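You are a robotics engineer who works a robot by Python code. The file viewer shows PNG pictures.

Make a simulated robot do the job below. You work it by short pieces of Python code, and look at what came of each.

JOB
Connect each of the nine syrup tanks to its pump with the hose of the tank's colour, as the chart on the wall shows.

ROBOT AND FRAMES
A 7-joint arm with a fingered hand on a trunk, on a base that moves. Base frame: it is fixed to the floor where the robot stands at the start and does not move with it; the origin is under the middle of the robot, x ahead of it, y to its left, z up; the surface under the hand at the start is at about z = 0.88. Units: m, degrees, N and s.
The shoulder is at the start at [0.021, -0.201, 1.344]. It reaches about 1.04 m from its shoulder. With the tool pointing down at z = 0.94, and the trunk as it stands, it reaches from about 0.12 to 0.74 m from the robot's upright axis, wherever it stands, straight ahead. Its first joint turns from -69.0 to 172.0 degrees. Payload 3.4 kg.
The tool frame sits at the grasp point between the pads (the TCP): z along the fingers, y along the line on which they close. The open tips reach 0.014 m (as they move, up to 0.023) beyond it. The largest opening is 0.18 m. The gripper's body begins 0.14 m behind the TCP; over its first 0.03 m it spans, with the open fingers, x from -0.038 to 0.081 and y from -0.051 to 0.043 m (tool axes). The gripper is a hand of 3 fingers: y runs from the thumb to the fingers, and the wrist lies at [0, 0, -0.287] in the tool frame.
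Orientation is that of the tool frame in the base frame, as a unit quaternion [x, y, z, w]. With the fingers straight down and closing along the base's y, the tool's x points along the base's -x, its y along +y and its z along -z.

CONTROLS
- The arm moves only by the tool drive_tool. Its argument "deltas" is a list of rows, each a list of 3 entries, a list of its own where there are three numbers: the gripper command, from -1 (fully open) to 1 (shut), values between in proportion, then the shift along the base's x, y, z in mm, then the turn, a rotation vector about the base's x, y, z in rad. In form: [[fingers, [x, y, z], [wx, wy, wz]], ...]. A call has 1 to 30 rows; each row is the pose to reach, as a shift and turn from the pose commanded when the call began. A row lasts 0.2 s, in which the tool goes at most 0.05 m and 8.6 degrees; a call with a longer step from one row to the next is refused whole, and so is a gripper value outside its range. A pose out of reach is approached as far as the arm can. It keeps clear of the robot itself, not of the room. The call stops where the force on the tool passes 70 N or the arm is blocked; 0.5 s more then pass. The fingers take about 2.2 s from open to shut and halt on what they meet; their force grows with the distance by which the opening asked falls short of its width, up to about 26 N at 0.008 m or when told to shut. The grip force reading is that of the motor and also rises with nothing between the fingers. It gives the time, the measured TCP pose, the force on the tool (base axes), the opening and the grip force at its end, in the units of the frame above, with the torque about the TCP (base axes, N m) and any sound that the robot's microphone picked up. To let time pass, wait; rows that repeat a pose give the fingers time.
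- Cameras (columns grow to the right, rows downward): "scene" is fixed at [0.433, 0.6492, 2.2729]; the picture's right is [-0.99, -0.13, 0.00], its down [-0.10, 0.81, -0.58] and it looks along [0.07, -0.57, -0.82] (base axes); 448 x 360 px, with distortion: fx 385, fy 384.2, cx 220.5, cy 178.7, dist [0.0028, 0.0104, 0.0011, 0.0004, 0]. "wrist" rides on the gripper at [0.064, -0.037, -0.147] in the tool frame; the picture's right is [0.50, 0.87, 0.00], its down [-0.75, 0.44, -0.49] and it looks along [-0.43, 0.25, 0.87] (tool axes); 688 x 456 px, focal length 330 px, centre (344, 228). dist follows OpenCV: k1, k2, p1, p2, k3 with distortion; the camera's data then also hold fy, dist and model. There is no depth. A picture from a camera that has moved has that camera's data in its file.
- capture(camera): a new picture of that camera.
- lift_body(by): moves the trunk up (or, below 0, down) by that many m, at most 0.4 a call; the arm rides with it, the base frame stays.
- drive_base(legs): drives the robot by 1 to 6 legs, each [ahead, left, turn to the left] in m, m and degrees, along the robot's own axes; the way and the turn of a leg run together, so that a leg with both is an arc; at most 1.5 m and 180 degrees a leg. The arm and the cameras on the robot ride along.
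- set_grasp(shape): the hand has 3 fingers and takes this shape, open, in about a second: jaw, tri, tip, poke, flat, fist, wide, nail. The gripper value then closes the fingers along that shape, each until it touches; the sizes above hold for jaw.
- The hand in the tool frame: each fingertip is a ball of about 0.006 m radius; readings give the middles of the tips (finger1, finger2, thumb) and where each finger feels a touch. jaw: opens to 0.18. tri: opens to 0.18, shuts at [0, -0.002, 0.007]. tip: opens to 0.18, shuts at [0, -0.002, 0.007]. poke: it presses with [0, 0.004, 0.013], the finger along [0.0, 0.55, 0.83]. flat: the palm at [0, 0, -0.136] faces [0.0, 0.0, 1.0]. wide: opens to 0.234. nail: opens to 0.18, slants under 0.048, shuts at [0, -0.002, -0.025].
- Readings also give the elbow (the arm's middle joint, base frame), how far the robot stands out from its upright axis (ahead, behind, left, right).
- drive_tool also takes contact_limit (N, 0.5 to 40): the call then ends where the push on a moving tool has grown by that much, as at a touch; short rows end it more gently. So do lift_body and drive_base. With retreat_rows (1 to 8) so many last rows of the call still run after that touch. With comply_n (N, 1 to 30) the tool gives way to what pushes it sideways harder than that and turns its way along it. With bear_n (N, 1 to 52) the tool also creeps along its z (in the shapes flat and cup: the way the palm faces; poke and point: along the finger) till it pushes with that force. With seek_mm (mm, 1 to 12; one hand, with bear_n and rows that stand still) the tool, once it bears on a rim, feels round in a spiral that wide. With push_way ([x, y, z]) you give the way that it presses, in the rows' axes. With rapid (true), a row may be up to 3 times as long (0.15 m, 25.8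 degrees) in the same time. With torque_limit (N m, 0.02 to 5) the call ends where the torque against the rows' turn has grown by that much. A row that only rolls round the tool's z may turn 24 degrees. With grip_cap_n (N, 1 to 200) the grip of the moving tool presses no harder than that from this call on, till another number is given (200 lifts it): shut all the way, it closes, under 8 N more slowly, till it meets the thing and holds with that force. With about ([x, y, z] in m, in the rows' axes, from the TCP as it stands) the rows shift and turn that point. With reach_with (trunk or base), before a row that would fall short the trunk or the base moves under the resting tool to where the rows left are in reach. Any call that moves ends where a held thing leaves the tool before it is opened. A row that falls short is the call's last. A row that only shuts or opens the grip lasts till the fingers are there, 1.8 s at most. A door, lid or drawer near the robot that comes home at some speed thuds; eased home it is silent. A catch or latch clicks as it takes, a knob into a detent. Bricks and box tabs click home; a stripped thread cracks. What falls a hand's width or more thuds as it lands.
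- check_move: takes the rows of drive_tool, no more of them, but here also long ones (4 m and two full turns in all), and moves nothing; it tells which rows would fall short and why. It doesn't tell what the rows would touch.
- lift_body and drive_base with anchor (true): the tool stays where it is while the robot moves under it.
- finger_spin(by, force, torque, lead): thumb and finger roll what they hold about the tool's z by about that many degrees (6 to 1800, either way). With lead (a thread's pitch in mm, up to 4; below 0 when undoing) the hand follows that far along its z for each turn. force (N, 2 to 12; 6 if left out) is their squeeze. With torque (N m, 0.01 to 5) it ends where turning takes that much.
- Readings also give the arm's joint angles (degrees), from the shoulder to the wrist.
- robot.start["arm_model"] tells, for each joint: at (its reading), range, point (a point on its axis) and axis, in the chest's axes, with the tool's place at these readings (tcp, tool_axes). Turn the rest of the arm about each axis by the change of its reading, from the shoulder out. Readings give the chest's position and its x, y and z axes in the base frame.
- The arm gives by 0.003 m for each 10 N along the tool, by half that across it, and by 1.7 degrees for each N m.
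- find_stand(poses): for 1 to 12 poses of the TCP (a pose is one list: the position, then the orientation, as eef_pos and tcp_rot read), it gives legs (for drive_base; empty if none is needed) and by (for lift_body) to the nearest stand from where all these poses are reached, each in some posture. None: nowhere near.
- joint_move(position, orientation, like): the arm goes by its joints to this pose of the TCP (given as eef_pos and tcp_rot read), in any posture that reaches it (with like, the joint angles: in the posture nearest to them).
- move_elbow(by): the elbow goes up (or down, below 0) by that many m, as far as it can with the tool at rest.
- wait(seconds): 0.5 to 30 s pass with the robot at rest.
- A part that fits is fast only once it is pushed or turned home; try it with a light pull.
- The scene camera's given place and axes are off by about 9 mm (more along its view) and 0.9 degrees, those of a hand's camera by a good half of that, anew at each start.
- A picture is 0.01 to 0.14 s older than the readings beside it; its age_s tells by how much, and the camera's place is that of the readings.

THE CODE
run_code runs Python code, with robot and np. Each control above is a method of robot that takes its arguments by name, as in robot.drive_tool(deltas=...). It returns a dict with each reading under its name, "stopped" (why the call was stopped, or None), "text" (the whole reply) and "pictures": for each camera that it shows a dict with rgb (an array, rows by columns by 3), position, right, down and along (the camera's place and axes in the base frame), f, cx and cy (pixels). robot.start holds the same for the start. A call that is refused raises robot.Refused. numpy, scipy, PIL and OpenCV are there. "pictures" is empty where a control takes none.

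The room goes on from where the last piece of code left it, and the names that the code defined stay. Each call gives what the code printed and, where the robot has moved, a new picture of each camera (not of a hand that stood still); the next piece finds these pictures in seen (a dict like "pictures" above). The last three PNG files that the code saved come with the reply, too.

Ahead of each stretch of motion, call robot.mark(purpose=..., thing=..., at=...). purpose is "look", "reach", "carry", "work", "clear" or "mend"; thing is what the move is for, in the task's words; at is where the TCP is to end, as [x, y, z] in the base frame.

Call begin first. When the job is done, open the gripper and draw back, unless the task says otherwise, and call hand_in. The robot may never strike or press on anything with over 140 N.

Request:
begin()

```text
The code runs in /workdir/runs/start0.
time: 0.0
eef_pos: [0.4373, -0.0756, 1.3573]
tcp_rot: [0.001, 1.0, 0.001, -0.001]
ft_force: [1.6, 0.7, -0.4]
moment: [-0.02, 0.0, -0.02]
gripper_width: 0.1799
grip_force: 0.1
shape: jaw
fingertips: [[0.0831, 0.0482, 0.0065], [-0.0834, 0.0476, 0.0076], [-0.0006, -0.0959, 0.0072]]
joint angles: [111.7, 32.4, -65.8, 109.9, 122.0, -115.1, -1.2]
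elbow: [0.3349, -0.3812, 1.4811]
trunk travel left (down, up): [-0.45, 0.092]
robot x, y, heading: [-0.0003, -0.0017, 0.1]
stands out: [0.53, 0.256, 0.237, 0.466]
chest position: [0.0052, -0.0043, 1.3436]
chest axes: [[1.0, 0.0, -0.0074], [0.0, 1.0, 0.0034], [0.0074, -0.0034, 1.0]]
at 0 s; pictures: scene, wrist
```

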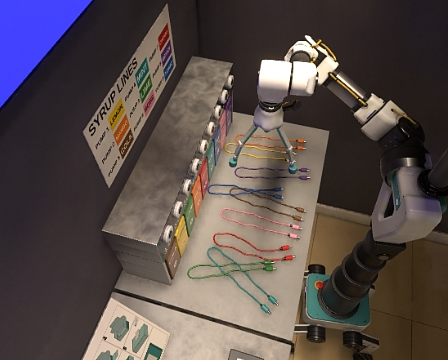

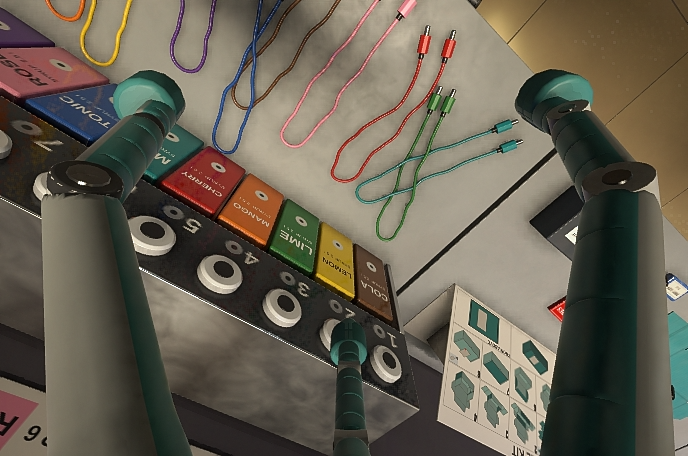

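```python
import numpy as np, cv2
from PIL import Image
S=robot.start
print(S.keys())
for k,v in S.items():
    if k not in('pictures',): print(k, v)
for c,p in S['pictures'].items():
    print(c,{k:v for k,v in p.items() if k!='rgb'})
def save(img,name,s=1,box=None):
    im=Image.fromarray(img)
    if box: im=im.crop(box)
    im=im.resize((int(im.width*s),int(im.height*s)),Image.BICUBIC)
    im.save(name)
save(S['pictures']['scene']['rgb'],'a.png',3)
save(S['pictures']['wrist']['rgb'],'b.png',2.2)
```

```text
dict_keys(['stopped', 'text', 'time', 'eef_pos', 'tcp_rot', 'ft_force', 'moment', 'gripper_width', 'grip_force', 'shape', 'fingertips', 'joint angles', 'elbow', 'trunk travel left (down, up)', 'robot x, y, heading', 'stands out', 'chest position', 'chest axes', 'pictures', 'arm_model'])
stopped None
text time: 0.0
eef_pos: [0.4373, -0.0756, 1.3573]
tcp_rot: [0.001, 1.0, 0.001, -0.001]
ft_force: [1.6, 0.7, -0.4]
moment: [-0.02, 0.0, -0.02]
gripper_width: 0.1799
grip_force: 0.1
shape: jaw
fingertips: [[0.0831, 0.0482, 0.0065], [-0.0834, 0.0476, 0.0076], [-0.0006, -0.0959, 0.0072]]
joint angles: [111.7, 32.4, -65.8, 109.9, 122.0, -115.1, -1.2]
elbow: [0.3349, -0.3812, 1.4811]
trunk travel left (down, up): [-0.45, 0.092]
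robot x, y, heading: [-0.0003, -0.0017, 0.1]
stands out: [0.53, 0.256, 0.237, 0.466]
chest position: [0.0052, -0.0043, 1.3436]
chest axes: [[1.0, 0.0, -0.0074], [0.0, 1.0, 0.0034], [0.0074, -0.0034, 1.0]]
time 0.0
eef_pos [0.4373, -0.0756, 1.3573]
tcp_rot [0.001, 1.0, 0.001, -0.001]
ft_force [1.6, 0.7, -0.4]
moment [-0.02, 0.0, -0.02]
gripper_width 0.1799
grip_force 0.1
shape jaw
fingertips [[0.0831, 0.0482, 0.0065], [-0.0834, 0.0476, 0.0076], [-0.0006, -0.0959, 0.0072]]
joint angles [111.7, 32.4, -65.8, 109.9, 122.0, -115.1, -1.2]
elbow [0.3349, -0.3812, 1.4811]
trunk travel left (down, up) [-0.45, 0.092]
robot x, y, heading [-0.0003, -0.0017, 0.1]
stands out [0.53, 0.256, 0.237, 0.466]
chest position [0.0052, -0.0043, 1.3436]
chest axes [[1.0, 0.0, -0.0074], [0.0, 1.0, 0.0034], [0.0074, -0.0034, 1.0]]
arm_model {'at': [111.69, 32.42, -65.76, 109.95, 121.95, -115.09, -1.24], 'range': [[-66.0, 170.0], [-23.0, 147.0], [-147.0, 147.0], [2.0, 144.0], [-164.0, 164.0], [-115.0, 115.0], [-172.0, 172.0]], 'point': [[0.0163, -0.1214, 0.001], [0.0163, -0.1963, 0.0013], [0.1068, -0.2581, 0.0377], [0.3275, -0.3775, 0.1408], [0.3562, -0.282, 0.2041], [0.4263, -0.0641, 0.3059], [0.4268, -0.0644, 0.2509]], 'axis': [[0.0, -1.0, 0.0034], [0.3721, -0.0032, -0.9282], [0.7835, -0.5351, 0.3159], [-0.5436, -0.344, 0.7656], [0.0157, 0.9079, 0.419], [0.9997, -0.0214, 0.0089], [0.0088, -0.0058, -0.9999]], 'slides': [False, False, False, False, False, False, False], 'tcp': [0.4289, -0.0658, 0.0187], 'tool_axes': [[-1.0, -0.0003, -0.0088], [-0.0002, 1.0, -0.0058], [0.0088, -0.0058, -0.9999]]}
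scene {'position': array([0.433 , 0.6492, 2.2729]), 'right': array([-0.9918, -0.1279,  0.    ]), 'down': array([-0.1045,  0.8106, -0.5762]), 'along': array([ 0.0737, -0.5715, -0.8173]), 'f': 385.0, 'cx': 220.5, 'cy': 178.7, 'fy': 384.2, 'dist': array([0.0028, 0.0104, 0.0011, 0.0004, 0.    ]), 'model': 'radial', 'age_s': 0.024}
wrist {'position': array([ 0.3744, -0.1124,  1.5052]), 'right': array([-0.5004,  0.8658,  0.0028]), 'down': array([0.7552, 0.4349, 0.4906]), 'along': array([ 0.4236,  0.2476, -0.8713]), 'f': 330.1, 'cx': 344.0, 'cy': 228.0, 'age_s': 0.024}
at 0 s; pictures: a.png, b.png
```

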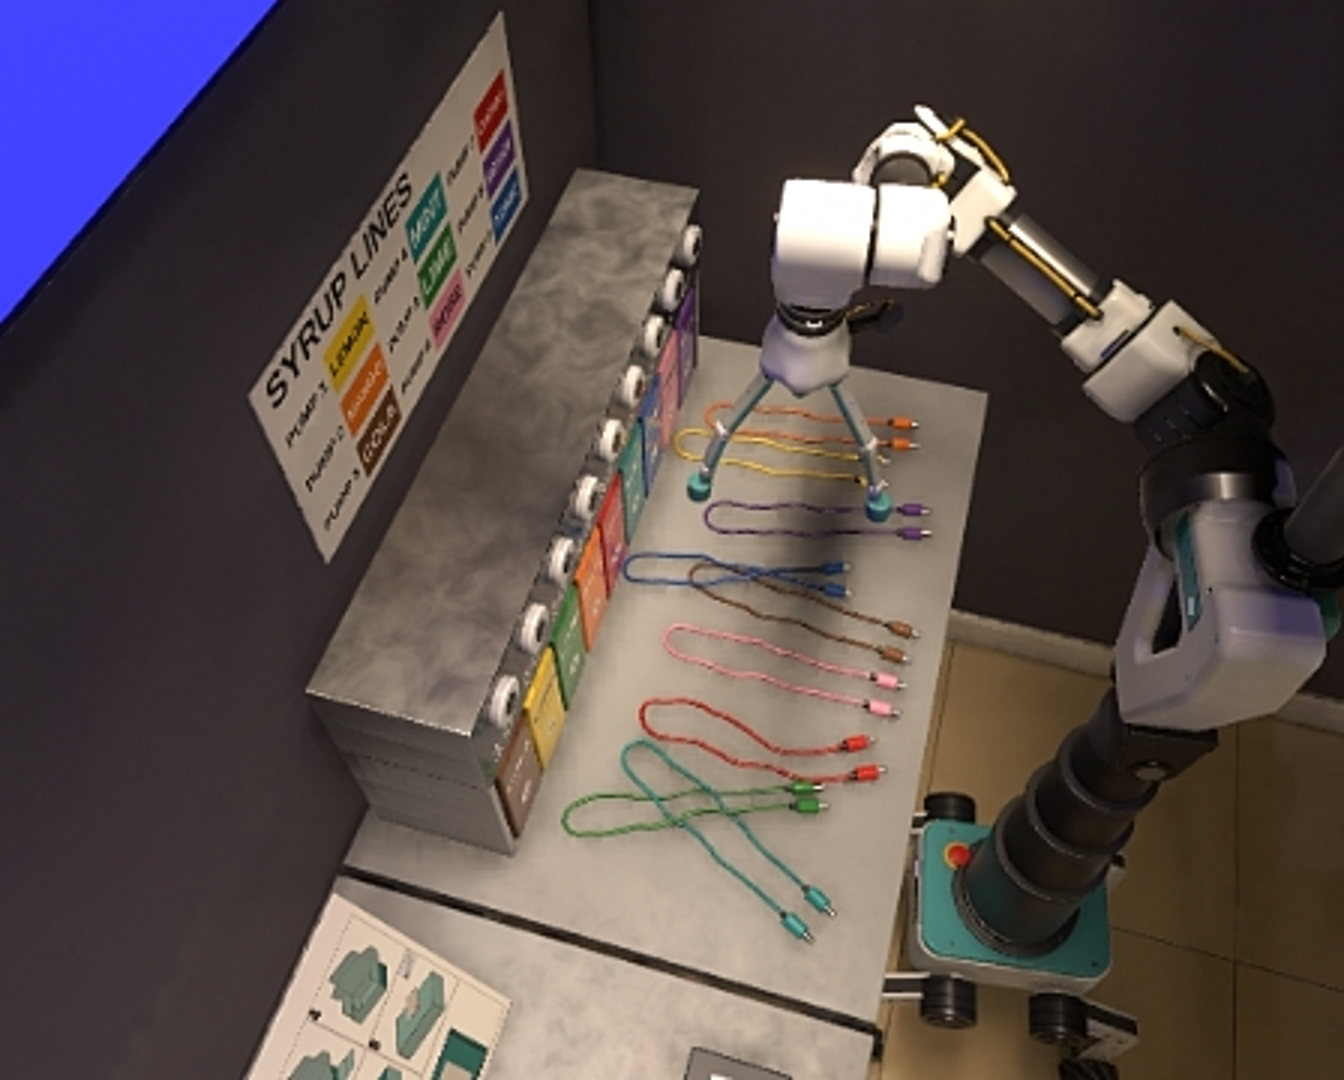

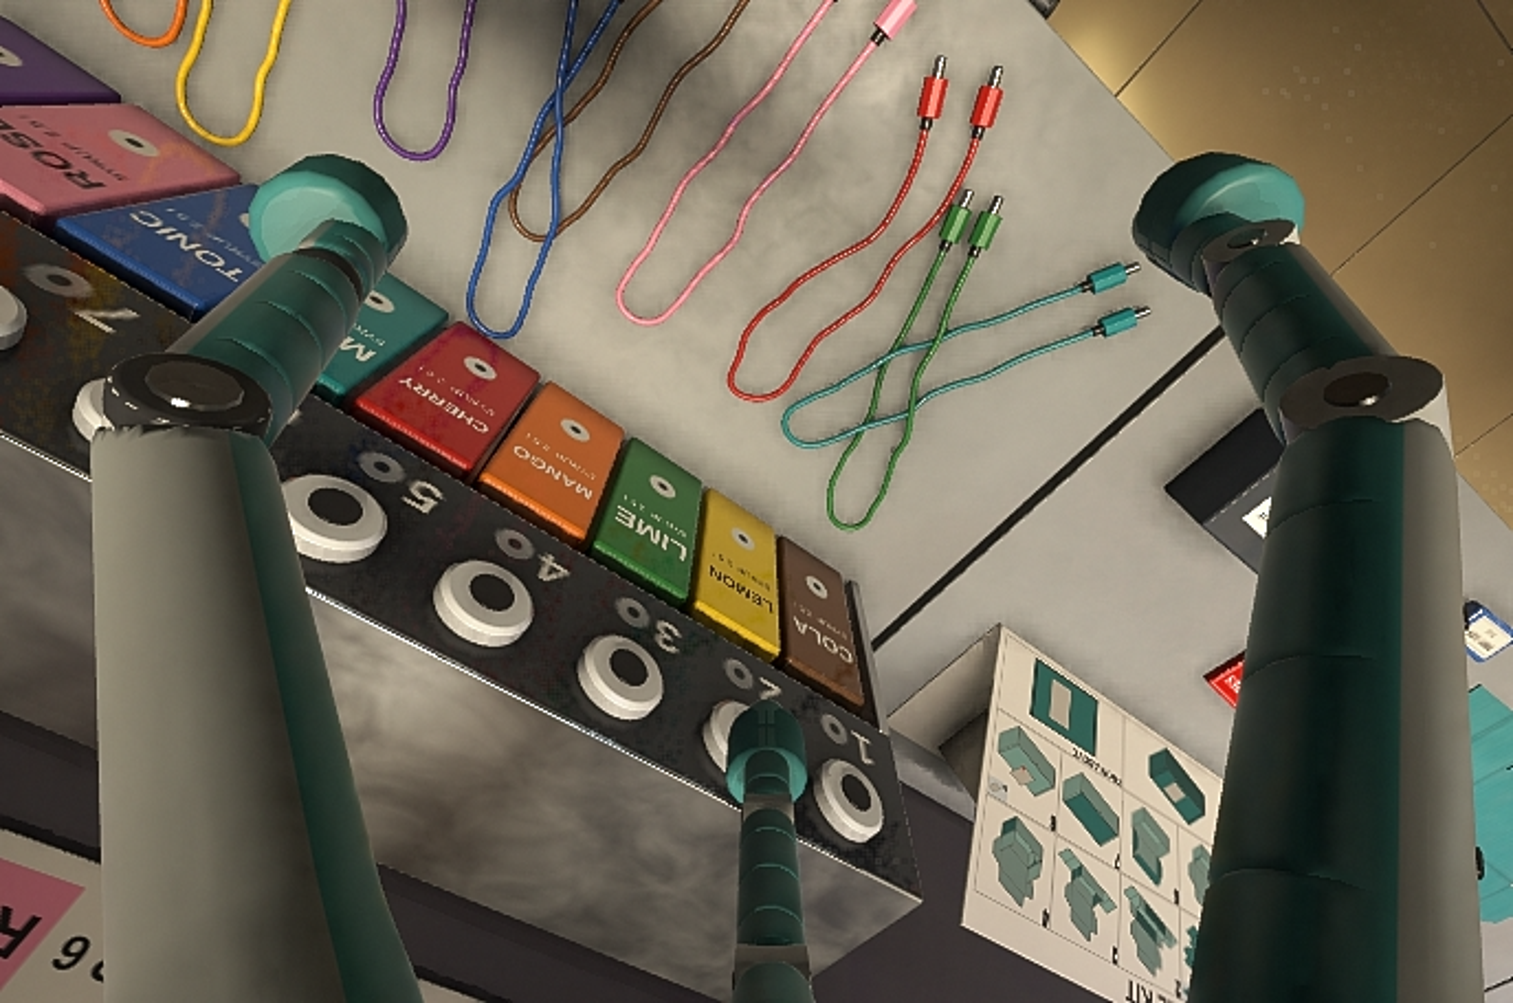

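```python
def avg(cam,n=6):
    ps=[robot.capture(camera=cam)['pictures'][cam] for i in range(n)]
    p=dict(ps[-1]); p['rgb']=np.mean([q['rgb'].astype(float) for q in ps],0).round().astype(np.uint8)
    return p
sc0=avg('scene',8); wr0=avg('wrist',6)
src=np.float32([[249,396],[502,12],[528,195],[327,562]])/3-0.33
dst=np.float32([[0,0],[1200,0],[1200,600],[0,600]])
H=cv2.getPerspectiveTransform(src,dst)
Image.fromarray(cv2.warpPerspective(sc0['rgb'],H,(1200,600),flags=cv2.INTER_CUBIC)).save('a.png')
save(sc0['rgb'],'b.png',6,(150,60,340,330))
```

```text
at 0 s; pictures: a.png, b.png
```

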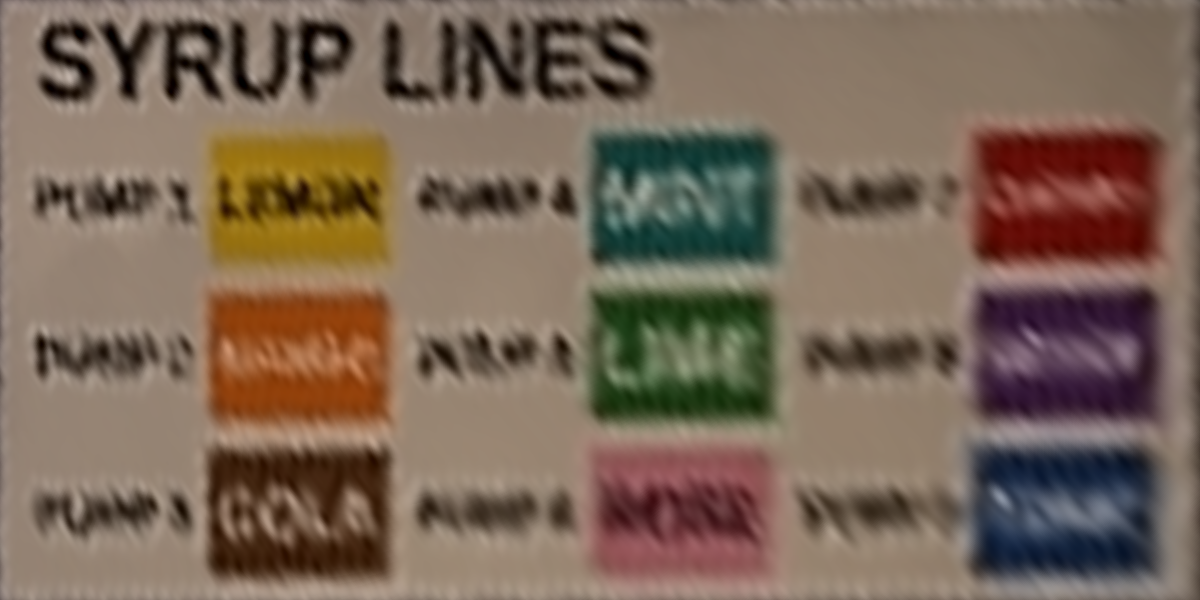

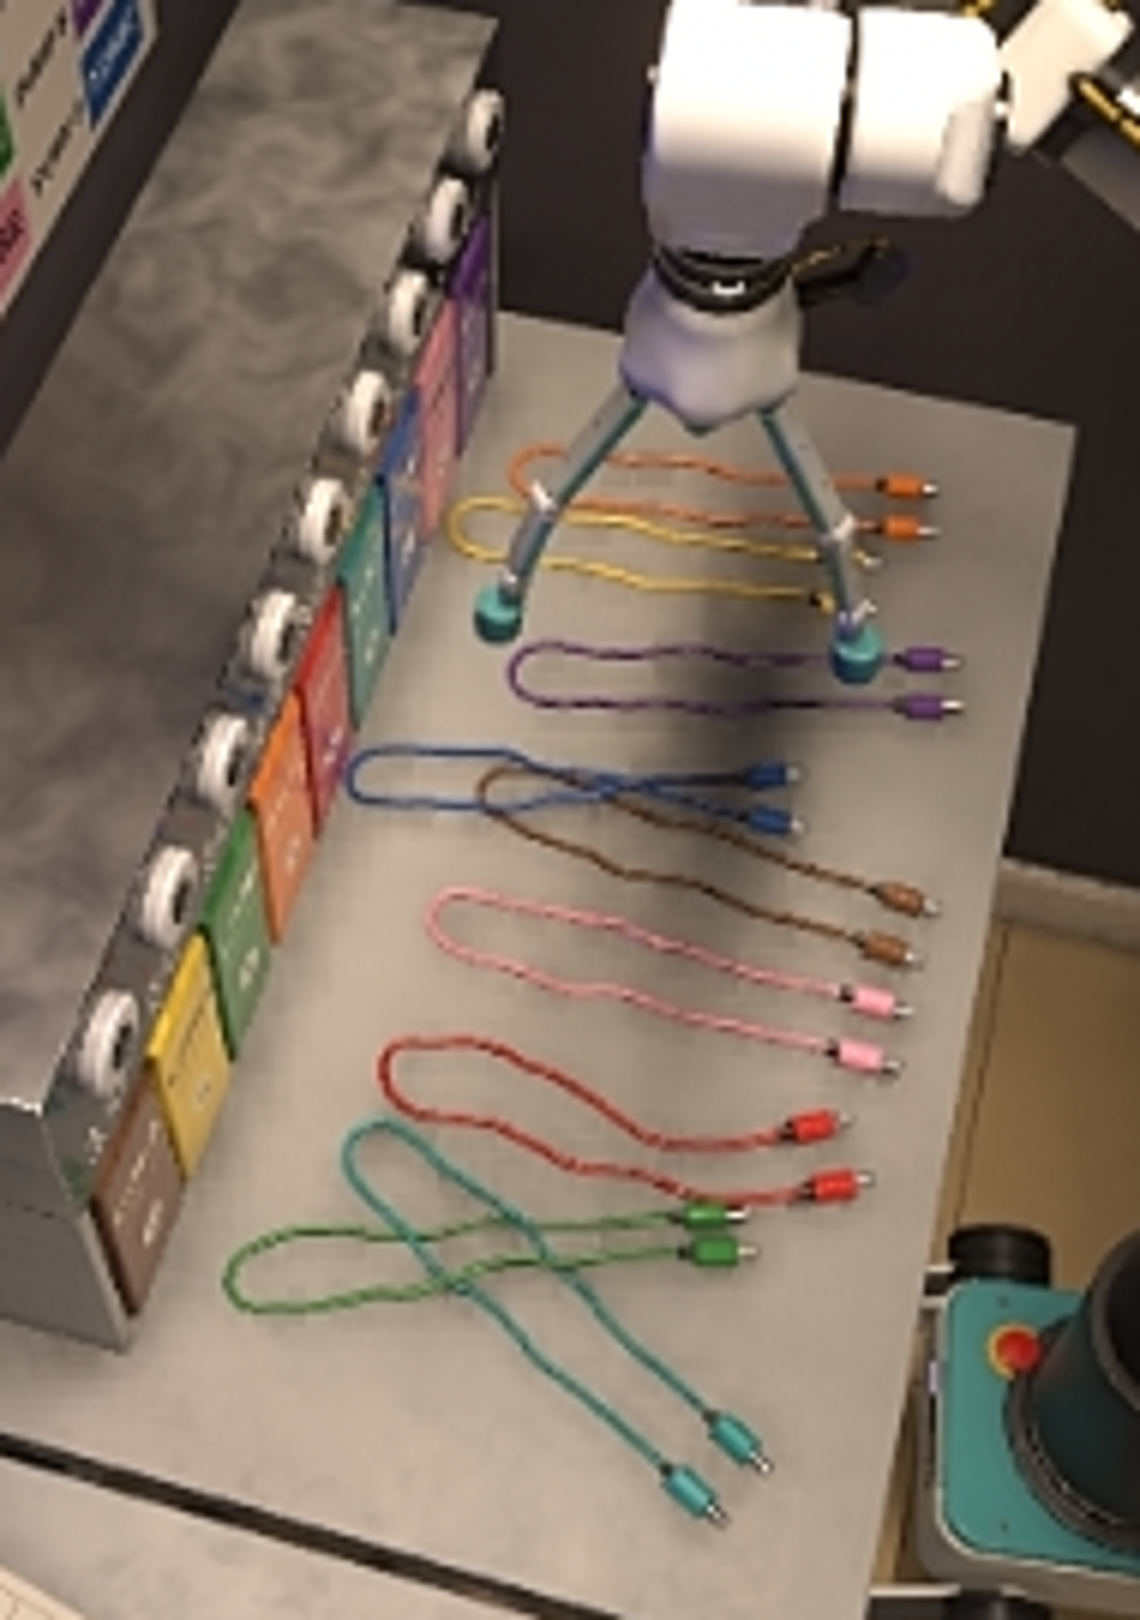

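```python
from scipy.spatial.transform import Rotation as Rot
def ray(p,u,v):
    fy=p.get('fy',p['f'])
    if 'dist' in p:
        K=np.array([[p['f'],0,p['cx']],[0,fy,p['cy']],[0,0,1.]])
        x,y=cv2.undistortPoints(np.array([[[u,v]]],float),K,np.array(p['dist']))[0,0]
    else: x,y=(u-p['cx'])/p['f'],(v-p['cy'])/fy
    d=np.array(p['right'])*x+np.array(p['down'])*y+np.array(p['along'])
    return np.array(p['position']),d/np.linalg.norm(d)
def proj(p,X):
    X=np.atleast_2d(X)-np.array(p['position'])
    c=np.stack([X@np.array(p['right']),X@np.array(p['down']),X@np.array(p['along'])],1)
    x=c[:,0]/c[:,2];y=c[:,1]/c[:,2]
    if 'dist' in p:
        k1,k2,p1,p2,k3=p['dist'];r2=x*x+y*y
        f=1+k1*r2+k2*r2**2+k3*r2**3
        x,y=x*f+2*p1*x*y+p2*(r2+2*x*x),y*f+p1*(r2+2*y*y)+2*p2*x*y
    return np.stack([p['cx']+p['f']*x,p['cy']+p.get('fy',p['f'])*y],1)
def onz(p,u,v,z):
    o,d=ray(p,u,v);return o+d*(z-o[2])/d[2]
def tri(*obs):
    A=np.zeros((3,3));b=np.zeros(3);rs=[]
    for p,u,v in obs:
        o,d=ray(p,u,v);M=np.eye(3)-np.outer(d,d);A+=M;b+=M@o;rs.append((o,M))
    X=np.linalg.solve(A,b)
    return X,[round(float(np.linalg.norm(M@(X-o))),4) for o,M in rs]
def ortho(p,O,U,V,w,h,res):
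    # pixel (i,j) -> O+U*i*res+V*j*res
    i,j=np.meshgrid(np.arange(w),np.arange(h))
    X=np.array(O)+np.outer(i.ravel()*res,U)+np.outer(j.ravel()*res,V)
    uv=proj(p,X).astype(np.float32)
    z=(X-np.array(p['position']))@np.array(p['along'])
    uv[z<=0.01]=-100
    return cv2.remap(p['rgb'],uv[:,0].reshape(h,w),uv[:,1].reshape(h,w),cv2.INTER_CUBIC)
np.set_printoptions(precision=4,suppress=True)
s6=lambda x,y:((x+.5)/6-.5+150,(y+.5)/6-.5+60)
w2=lambda x,y:((x+.5)/2.2-.5,(y+.5)/2.2-.5)
pairs={'redA':((815,1126),(933,98)),'redB':((833,1186),(987,107)),'grA':((704,1217),(955,223)),'grB':((716,1251),(986,229)),'tealA':((737,1438),(1107,277)),'tealB':((690,1492),(1118,322)),
'knob1':((122,1045),(861,797)),'knob3':((236,762),(630,667)),'knob4':((289,636),(493,592)),'knob5':((334,520),(340,506)),'cola':((152,1236),(817,586)),'lemon':((199,1105),(742,538)),'lime':((250,972),(662,486)),'mango':((296,855),(575,430))}
for k,(a,b) in pairs.items():
    print(k,*tri((sc0,*s6(*a)),(wr0,*w2(*b))))
print('corner',*tri((sc0,471/3,736/3),(wr0,*w2(922,902))))
def topview(p,z=0.885):
    im=ortho(p,[0.95,0.7,z],[0,-1,0],[-1,0,0],1500,850,0.001)
    im=im.copy()
    for y in np.arange(-0.8,0.71,0.1):
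        i=int(round((0.7-y)*1000));cv2.line(im,(i,0),(i,15),(255,255,255),1);cv2.putText(im,'%.1f'%y,(i-12,30),0,0.45,(255,255,255),1)
    for x in np.arange(0.2,0.95,0.1):
        j=int(round((0.95-x)*1000));cv2.line(im,(0,j),(15,j),(255,255,255),1);cv2.putText(im,'%.1f'%x,(18,j+4),0,0.45,(255,255,255),1)
    return im
Image.fromarray(topview(sc0)).save('a.png');Image.fromarray(topview(wr0)).save('b.png')
```

```text
redA [ 0.2927 -0.0037  0.9326] [0.0227, 0.0227]
redB [0.2785 0.0332 0.9264] [0.0216, 0.0216]
grA [0.3541 0.0619 0.9276] [0.0189, 0.0189]
grB [0.3457 0.0841 0.9292] [0.0189, 0.0189]
tealA [0.326  0.1939 0.9173] [0.0187, 0.0187]
tealB [0.3499 0.2279 0.9158] [0.0173, 0.0173]
knob1 [0.6595 0.1287 1.2101] [0.0037, 0.0037]
knob3 [ 0.6269 -0.0402  1.2235] [0.0004, 0.0004]
knob4 [ 0.6083 -0.1181  1.236 ] [0.0019, 0.0019]
knob5 [ 0.5917 -0.1904  1.2482] [0.0061, 0.0061]
cola [0.6718 0.1316 0.972 ] [0.0097, 0.0097]
lemon [0.6582 0.0467 0.978 ] [0.0093, 0.0093]
lime [ 0.6385 -0.0378  0.9973] [0.0077, 0.0077]
mango [ 0.6202 -0.116   1.0148] [0.0069, 0.0069]
corner [0.6838 0.1855 1.2435] [0.0055, 0.0055]
at 0 s; pictures: a.png, b.png
```

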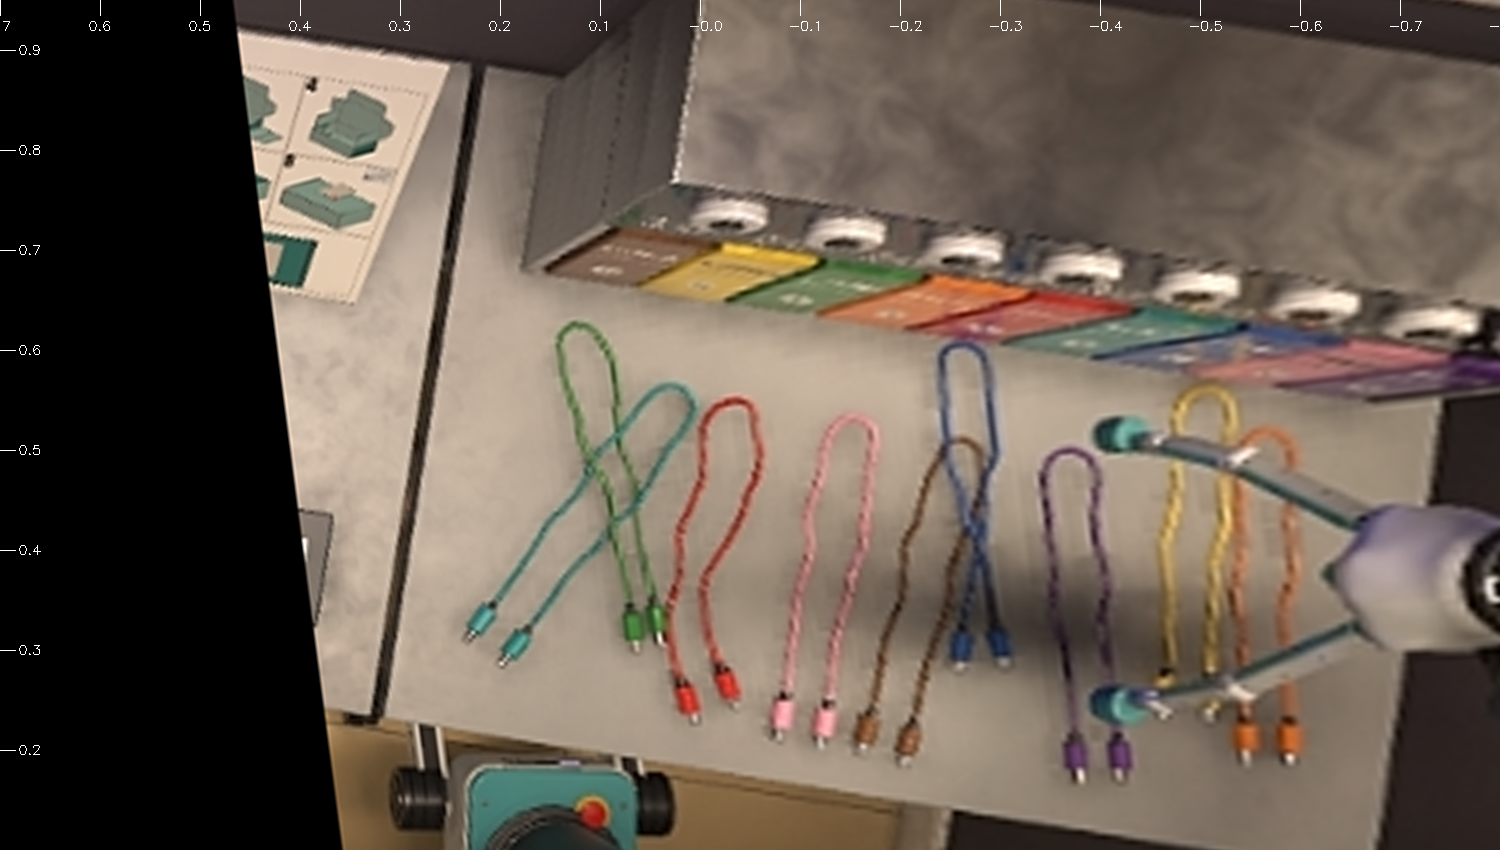

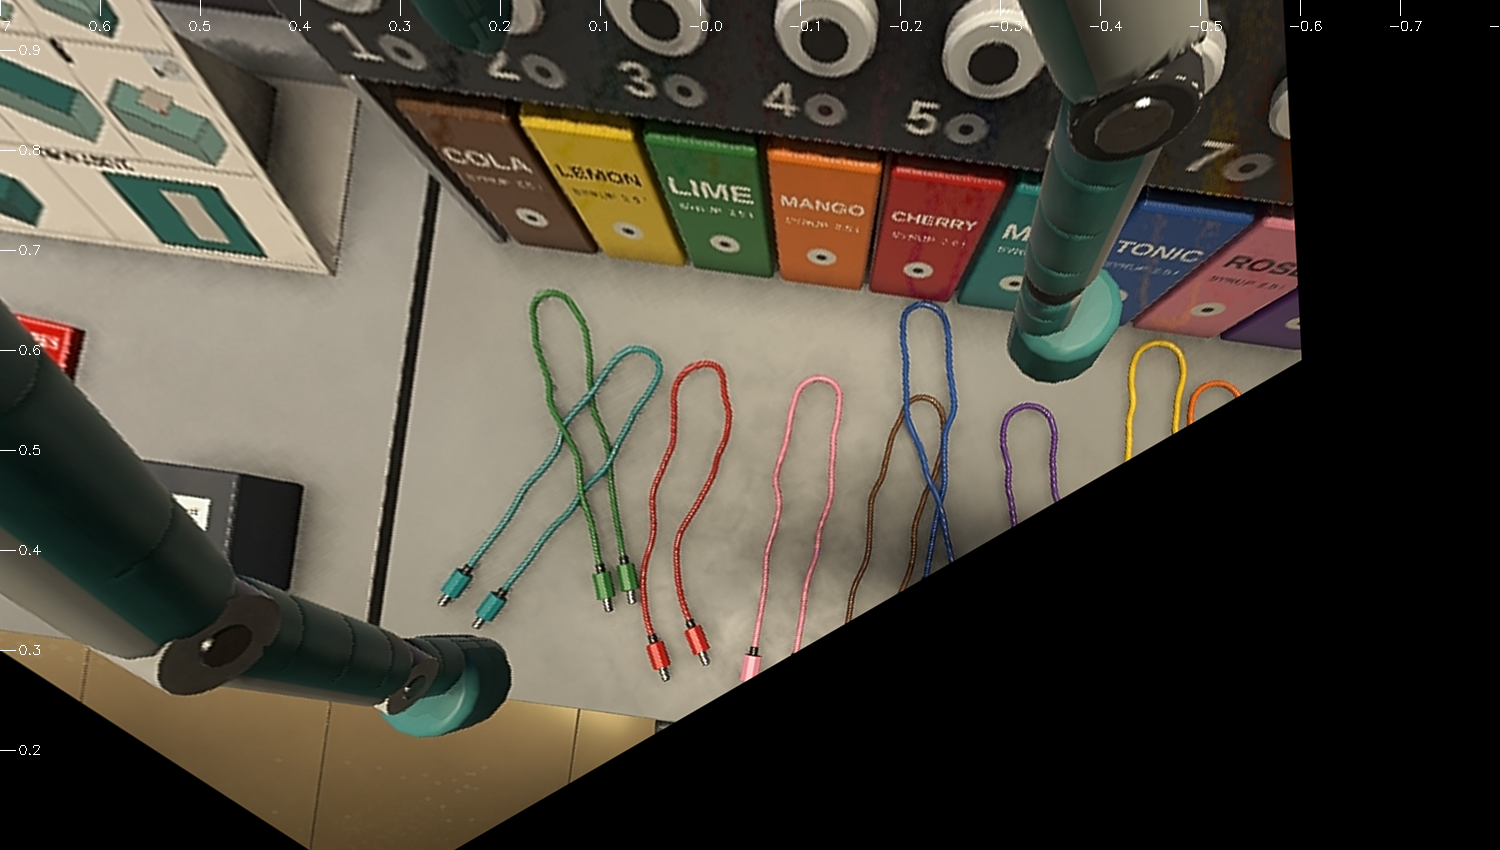

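```python
AM=S['arm_model']
q0=np.array(AM['at']);RNG=np.array(AM['range']);PT=np.array(AM['point']);AX=np.array(AM['axis']);AX/=np.linalg.norm(AX,axis=1)[:,None]
T0=np.array(AM['tcp']);R0=np.array(AM['tool_axes']).T
def fk(q,chest=None,full=False):
    R=np.eye(3);t=np.zeros(3);pts=[];axs=[]
    for i in range(7):
        pts.append(R@PT[i]+t);axs.append(R@AX[i])
        Ri=Rot.from_rotvec(AX[i]*np.radians(q[i]-q0[i])).as_matrix()
        t=t+R@(PT[i]-Ri@PT[i]);R=R@Ri
    c,C=chest if chest is not None else (np.array(S['chest position']),np.array(S['chest axes']).T)
    p=c+C@(R@T0+t);Rt=C@R@R0
    if full: return p,Rt,np.array([c+C@x for x in pts]),np.array([C@a for a in axs])
    return p,Rt
print(fk(q0,full=True))
for i in range(6):print(i,np.linalg.norm(PT[i+1]-PT[i]))
im=wr0['rgb'].copy()
big=cv2.resize(im,None,fx=2.2,fy=2.2,interpolation=cv2.INTER_CUBIC)
Rt=Rot.from_quat(S['tcp_rot']).as_matrix()
for f in S['fingertips']:
    X=np.array(S['eef_pos'])+Rt@np.array(f);uv=proj(wr0,X)[0]
    d=(X-wr0['position'])@wr0['along']
    cv2.circle(big,tuple(((uv+.5)*2.2).astype(int)),int(0.006*330/d*2.2),(255,0,0),2)
Image.fromarray(big).save('a.png')
save(wr0['rgb'],'b.png',8,(390,10,540,170))
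save(sc0['rgb'],'c.png',9,(210,20,370,190))
```

```text
(array([ 0.4342, -0.0702,  1.3589]), array([[-1.0001, -0.0002,  0.0014],
       [-0.0003,  1.    , -0.0024],
       [-0.0014, -0.0024, -1.    ]]), array([[ 0.0215, -0.1257,  1.3441],
       [ 0.0215, -0.2006,  1.3441],
       [ 0.1123, -0.2625,  1.3796],
       [ 0.3337, -0.3823,  1.4807],
       [ 0.3629, -0.287 ,  1.5441],
       [ 0.4338, -0.0694,  1.6461],
       [ 0.4339, -0.0696,  1.5911]]), array([[ 0.    , -1.    , -0.    ],
       [ 0.3652, -0.    , -0.931 ],
       [ 0.7858, -0.5362,  0.3083],
       [-0.5379, -0.3466,  0.7685],
       [ 0.0188,  0.9064,  0.422 ],
       [ 0.9998, -0.0214,  0.0014],
       [ 0.0014, -0.0024, -1.    ]]))
0 0.0749006007986585
1 0.1154748890451946
2 0.271282988777402
3 0.1181136317280948
4 0.2505147899825477
5 0.05500309082224379
at 0 s; pictures: a.png, b.png, c.png
```

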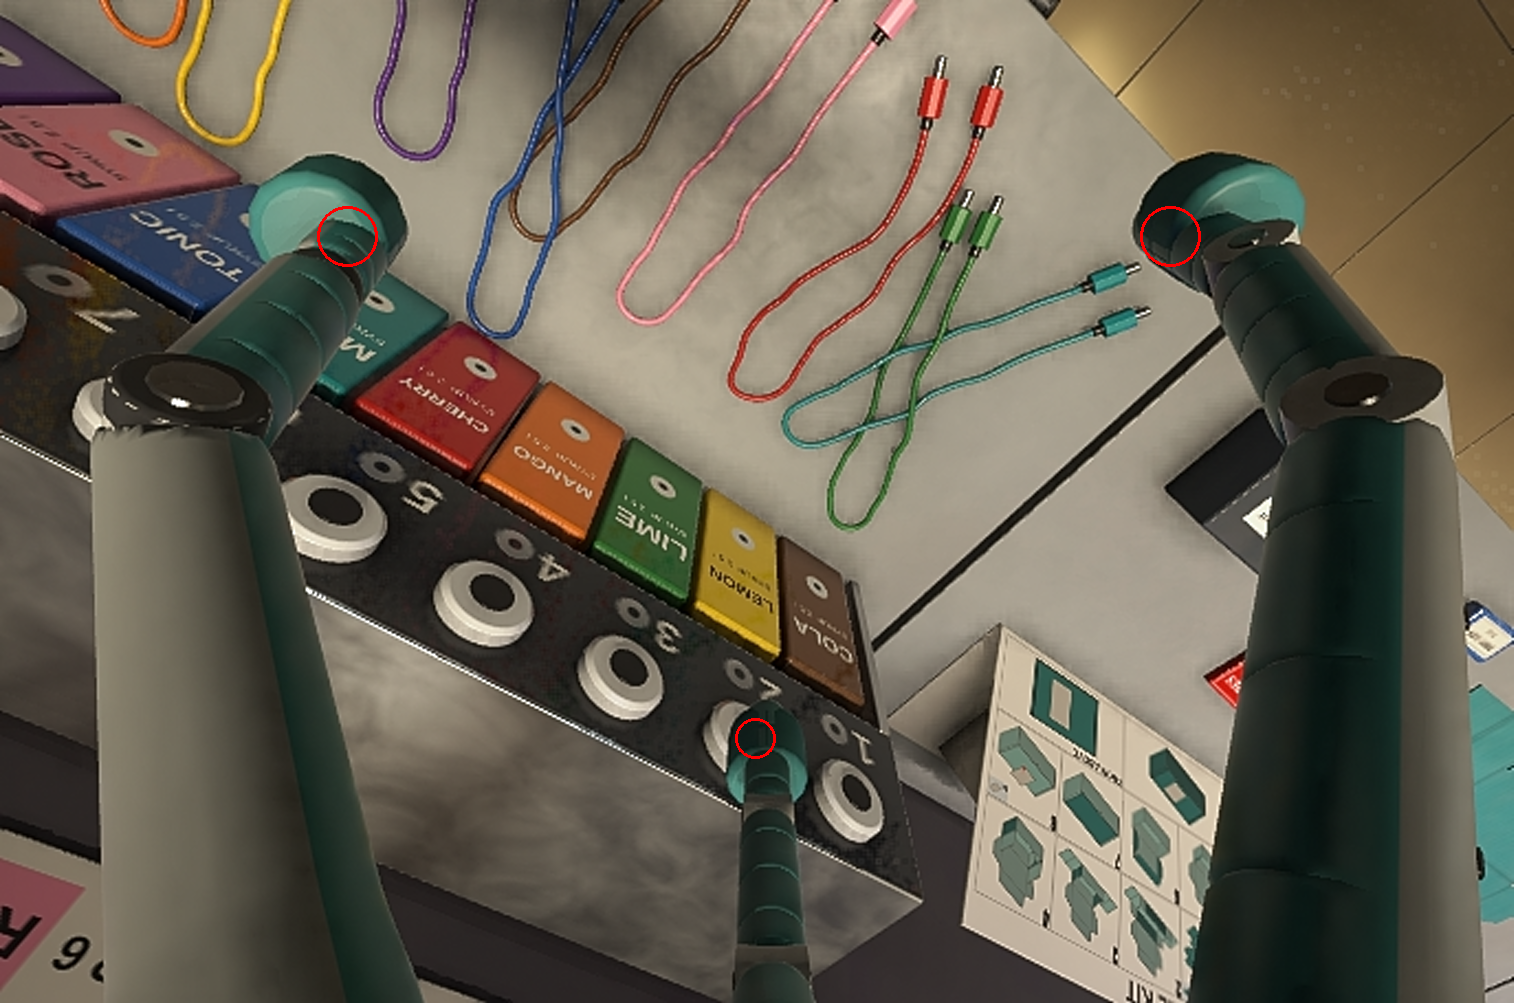

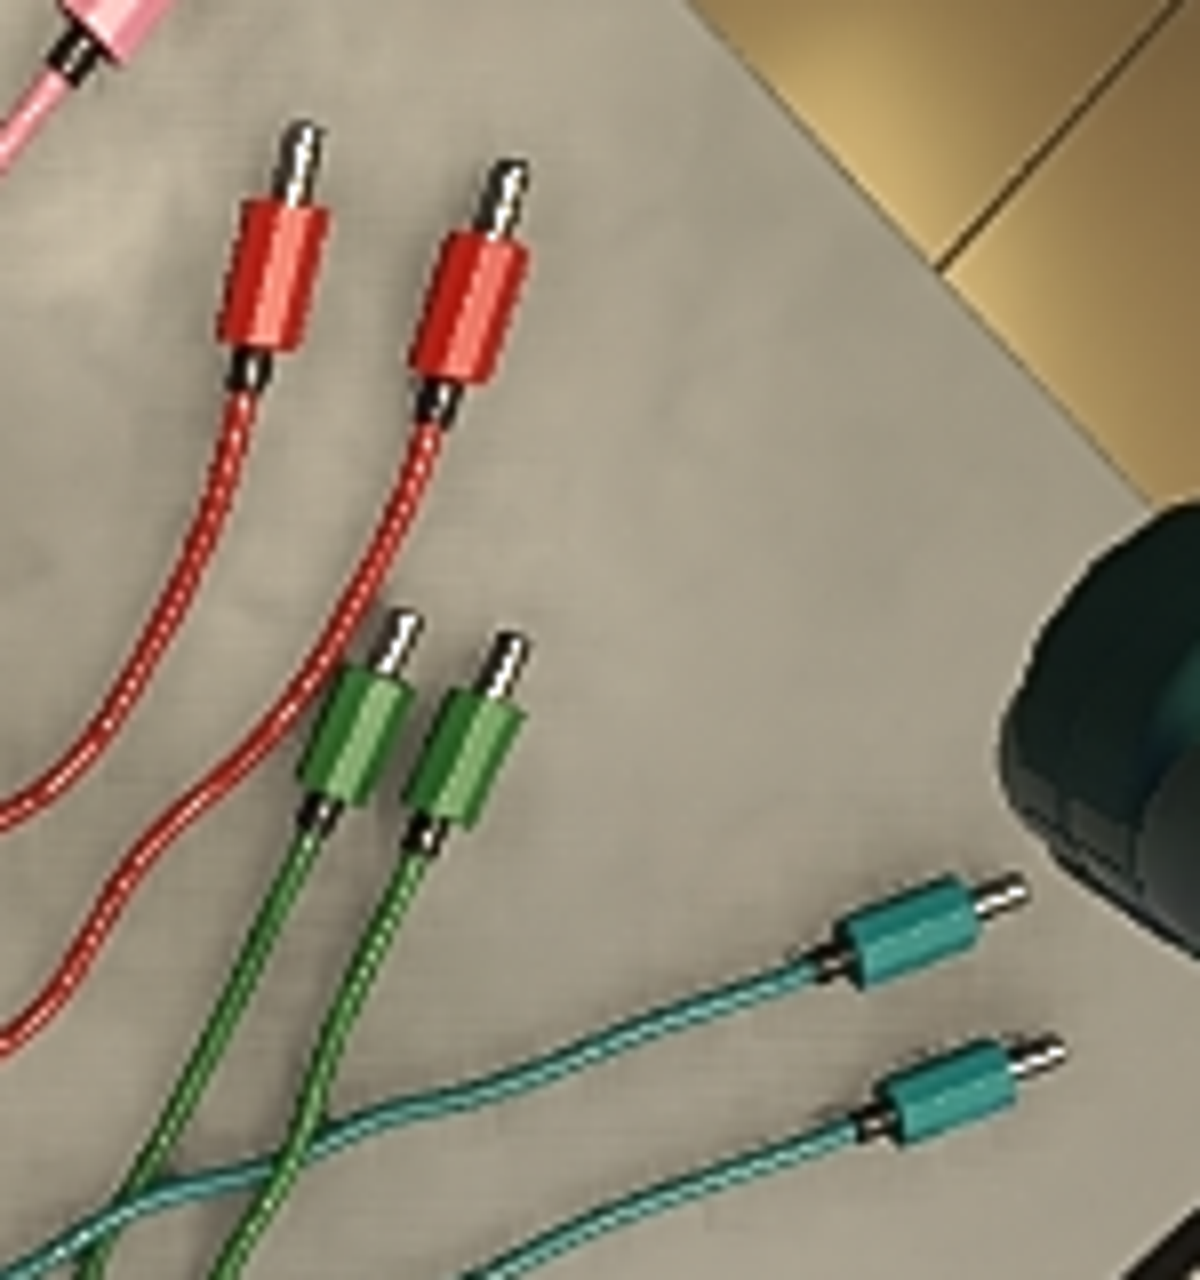

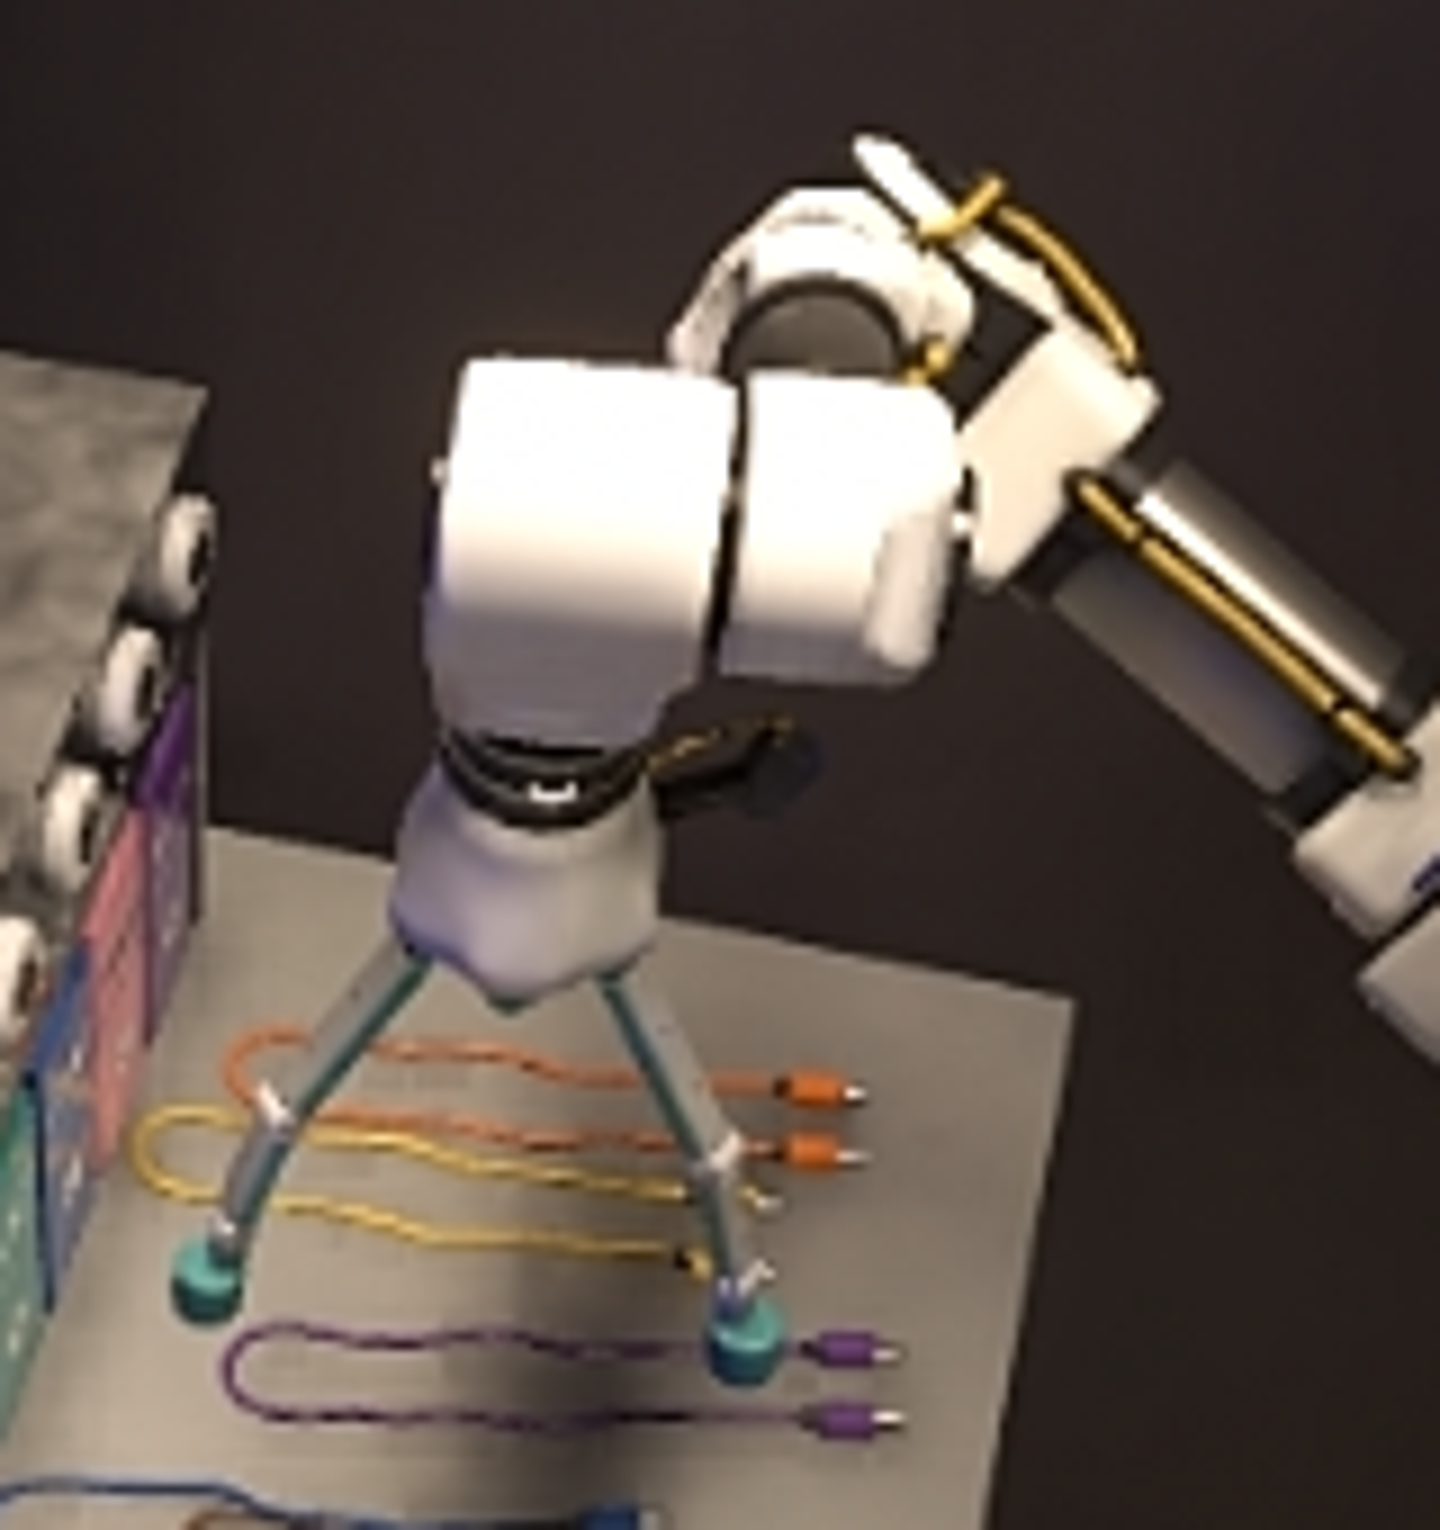

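```python
for nm,uv,z in [('wallbase1',(950,641),0),('wallbase2',(1340,728),0),('cnt corner',(987,394),0.88),('cnt front',(880,1040),0.88),('cnt back',(345,865),0.88),('racktop FL',(471,736),1.22),('racktop FR',(698,190),1.22),('racktop BL',(308,691),1.22),('racktop BR',(577,169),1.22),('rack foot',(513,853),0.88)]:
    print(nm,onz(sc0,uv[0]/3-.33,uv[1]/3-.33,z))
from scipy.optimize import least_squares
def ik(p,R,qi,chest=None,w=0.002):
    def f(q):
        pp,RR=fk(q,chest)
        return np.r_[(pp-p)*10,Rot.from_matrix(RR@R.T).as_rotvec(),w*np.radians(q-qi)]
    r=least_squares(f,np.clip(qi,RNG[:,0]+.01,RNG[:,1]-.01),bounds=(RNG[:,0],RNG[:,1]),x_scale=30)
    return r.x,np.linalg.norm(r.fun[:6])
def graspR(d,theta,roll):
    # d: plug direction (horizontal), tool z is theta below it; roll turns the tool about its z
    d=np.array(d,float);d/=np.linalg.norm(d);th=np.radians(theta)
    z=np.cos(th)*d+np.sin(th)*np.array([0,0,-1.]);x=np.sin(th)*d+np.cos(th)*np.array([0,0,1.])
    R=np.stack([x,np.cross(z,x),z],1)
    return R@Rot.from_euler('z',roll,degrees=True).as_matrix()
for th in (45,60):
  for y in (0.2,0.0,-0.25,-0.5):
    best=[]
    for qi in ([60,30,-60,90,60,-60,0],[40,10,0,90,0,-60,0],[40,60,-60,90,90,-90,0]):
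        q,e=ik(np.array([0.27,y,0.89]),graspR([-1,0,0],th,0),np.array(qi,float))
        print(th,y,q.round(0),round(e,4),fk(q,full=True)[2][3].round(2))
```

```text
wallbase1 [-0.044  -0.7377  0.    ]
wallbase2 [-0.8708 -0.6284  0.    ]
cnt corner [ 0.0746 -0.6734  0.88  ]
cnt front [0.2269 0.3325 0.88  ]
cnt back [0.8823 0.2145 0.88  ]
racktop FL [0.6858 0.1777 1.22  ]
racktop FR [ 0.5552 -0.6916  1.22  ]
racktop BL [0.8617 0.1497 1.22  ]
racktop BR [ 0.7333 -0.7162  1.22  ]
rack foot [0.6807 0.1734 0.88  ]
45 0.2 [  52.   -5.  -77.   80.   95. -104.   -4.] 0.0 [ 0.33 -0.14  1.12]
45 0.2 [  43.   -8.  -64.   80.   82. -115.   -4.] 0.0 [ 0.28 -0.12  1.07]
45 0.2 [  51.   -5.  -75.   80.   93. -105.   -3.] 0.0 [ 0.32 -0.14  1.11]
45 0.0 [  53.   24.  -78.  106.  102. -103.   -7.] 0.0 [ 0.32 -0.33  1.13]
45 0.0 [  42.   21.  -64.  106.   94. -115.   -5.] 0.0 [ 0.28 -0.31  1.08]
45 0.0 [  48.   23.  -72.  106.   98. -108.   -6.] 0.0 [ 0.3  -0.32  1.11]
45 -0.25 [  51.   55.  -75.  113.  101. -107.  -29.] 0.0 [ 0.22 -0.5   1.19]
45 -0.25 [  39.   52.  -59.  113.   97. -115.  -28.] 0.0 [ 0.2  -0.49  1.15]
45 -0.25 [  44.   53.  -65.  113.   99. -112.  -29.] 0.0 [ 0.21 -0.49  1.17]
45 -0.5 [  48.   71.  -72.   96.   93. -110.  -65.] 0.0 [ 0.14 -0.55  1.25]
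45 -0.5 [  43.   -5.   63.   73.  -79. -115. -154.] 0.0 [ 0.29 -0.19  1.07]
45 -0.5 [  42.   70.  -64.   96.   91. -113.  -64.] 0.0 [ 0.14 -0.55  1.23]
60 0.2 [ 56.  -1. -83.  96.  87. -97.   6.] 0.0 [ 0.34 -0.16  1.13]
60 0.2 [  40.   -6.  -67.   95.   70. -115.    2.] 0.0 [ 0.27 -0.13  1.06]
60 0.2 [  52.   -2.  -79.   96.   83. -101.    6.] 0.0 [ 0.33 -0.16  1.11]
60 0.0 [ 56.  28. -83. 120.  90. -96.   2.] 0.0 [ 0.32 -0.36  1.15]
60 0.0 [  38.   23.  -63.  120.   80. -115.   -0.] 0.0 [ 0.26 -0.32  1.06]
60 0.0 [  49.   27.  -75.  120.   86. -104.    1.] 0.0 [ 0.29 -0.35  1.11]
60 -0.25 [ 51.  62. -76. 128.  90. -97. -25.] 0.0 [ 0.18 -0.53  1.22]
60 -0.25 [ -11.  -23.   -5.  129.  -48. -115. -116.] 0.5723 [-0.02 -0.05  0.99]
60 -0.25 [  42.   61.  -65.  128.   88. -102.  -25.] 0.0 [ 0.17 -0.52  1.19]
60 -0.5 [ 47.  82. -72. 110.  90. -95. -62.] 0.0 [ 0.09 -0.58  1.29]
60 -0.5 [  40.   -7.   60.   88.  -67. -115. -160.] 0.0 [ 0.28 -0.18  1.06]
60 -0.5 [ 37.  82. -62. 110.  89. -96. -62.] 0.0 [ 0.08 -0.58  1.29]
at 0 s; pictures: none, as the robot has not moved
```

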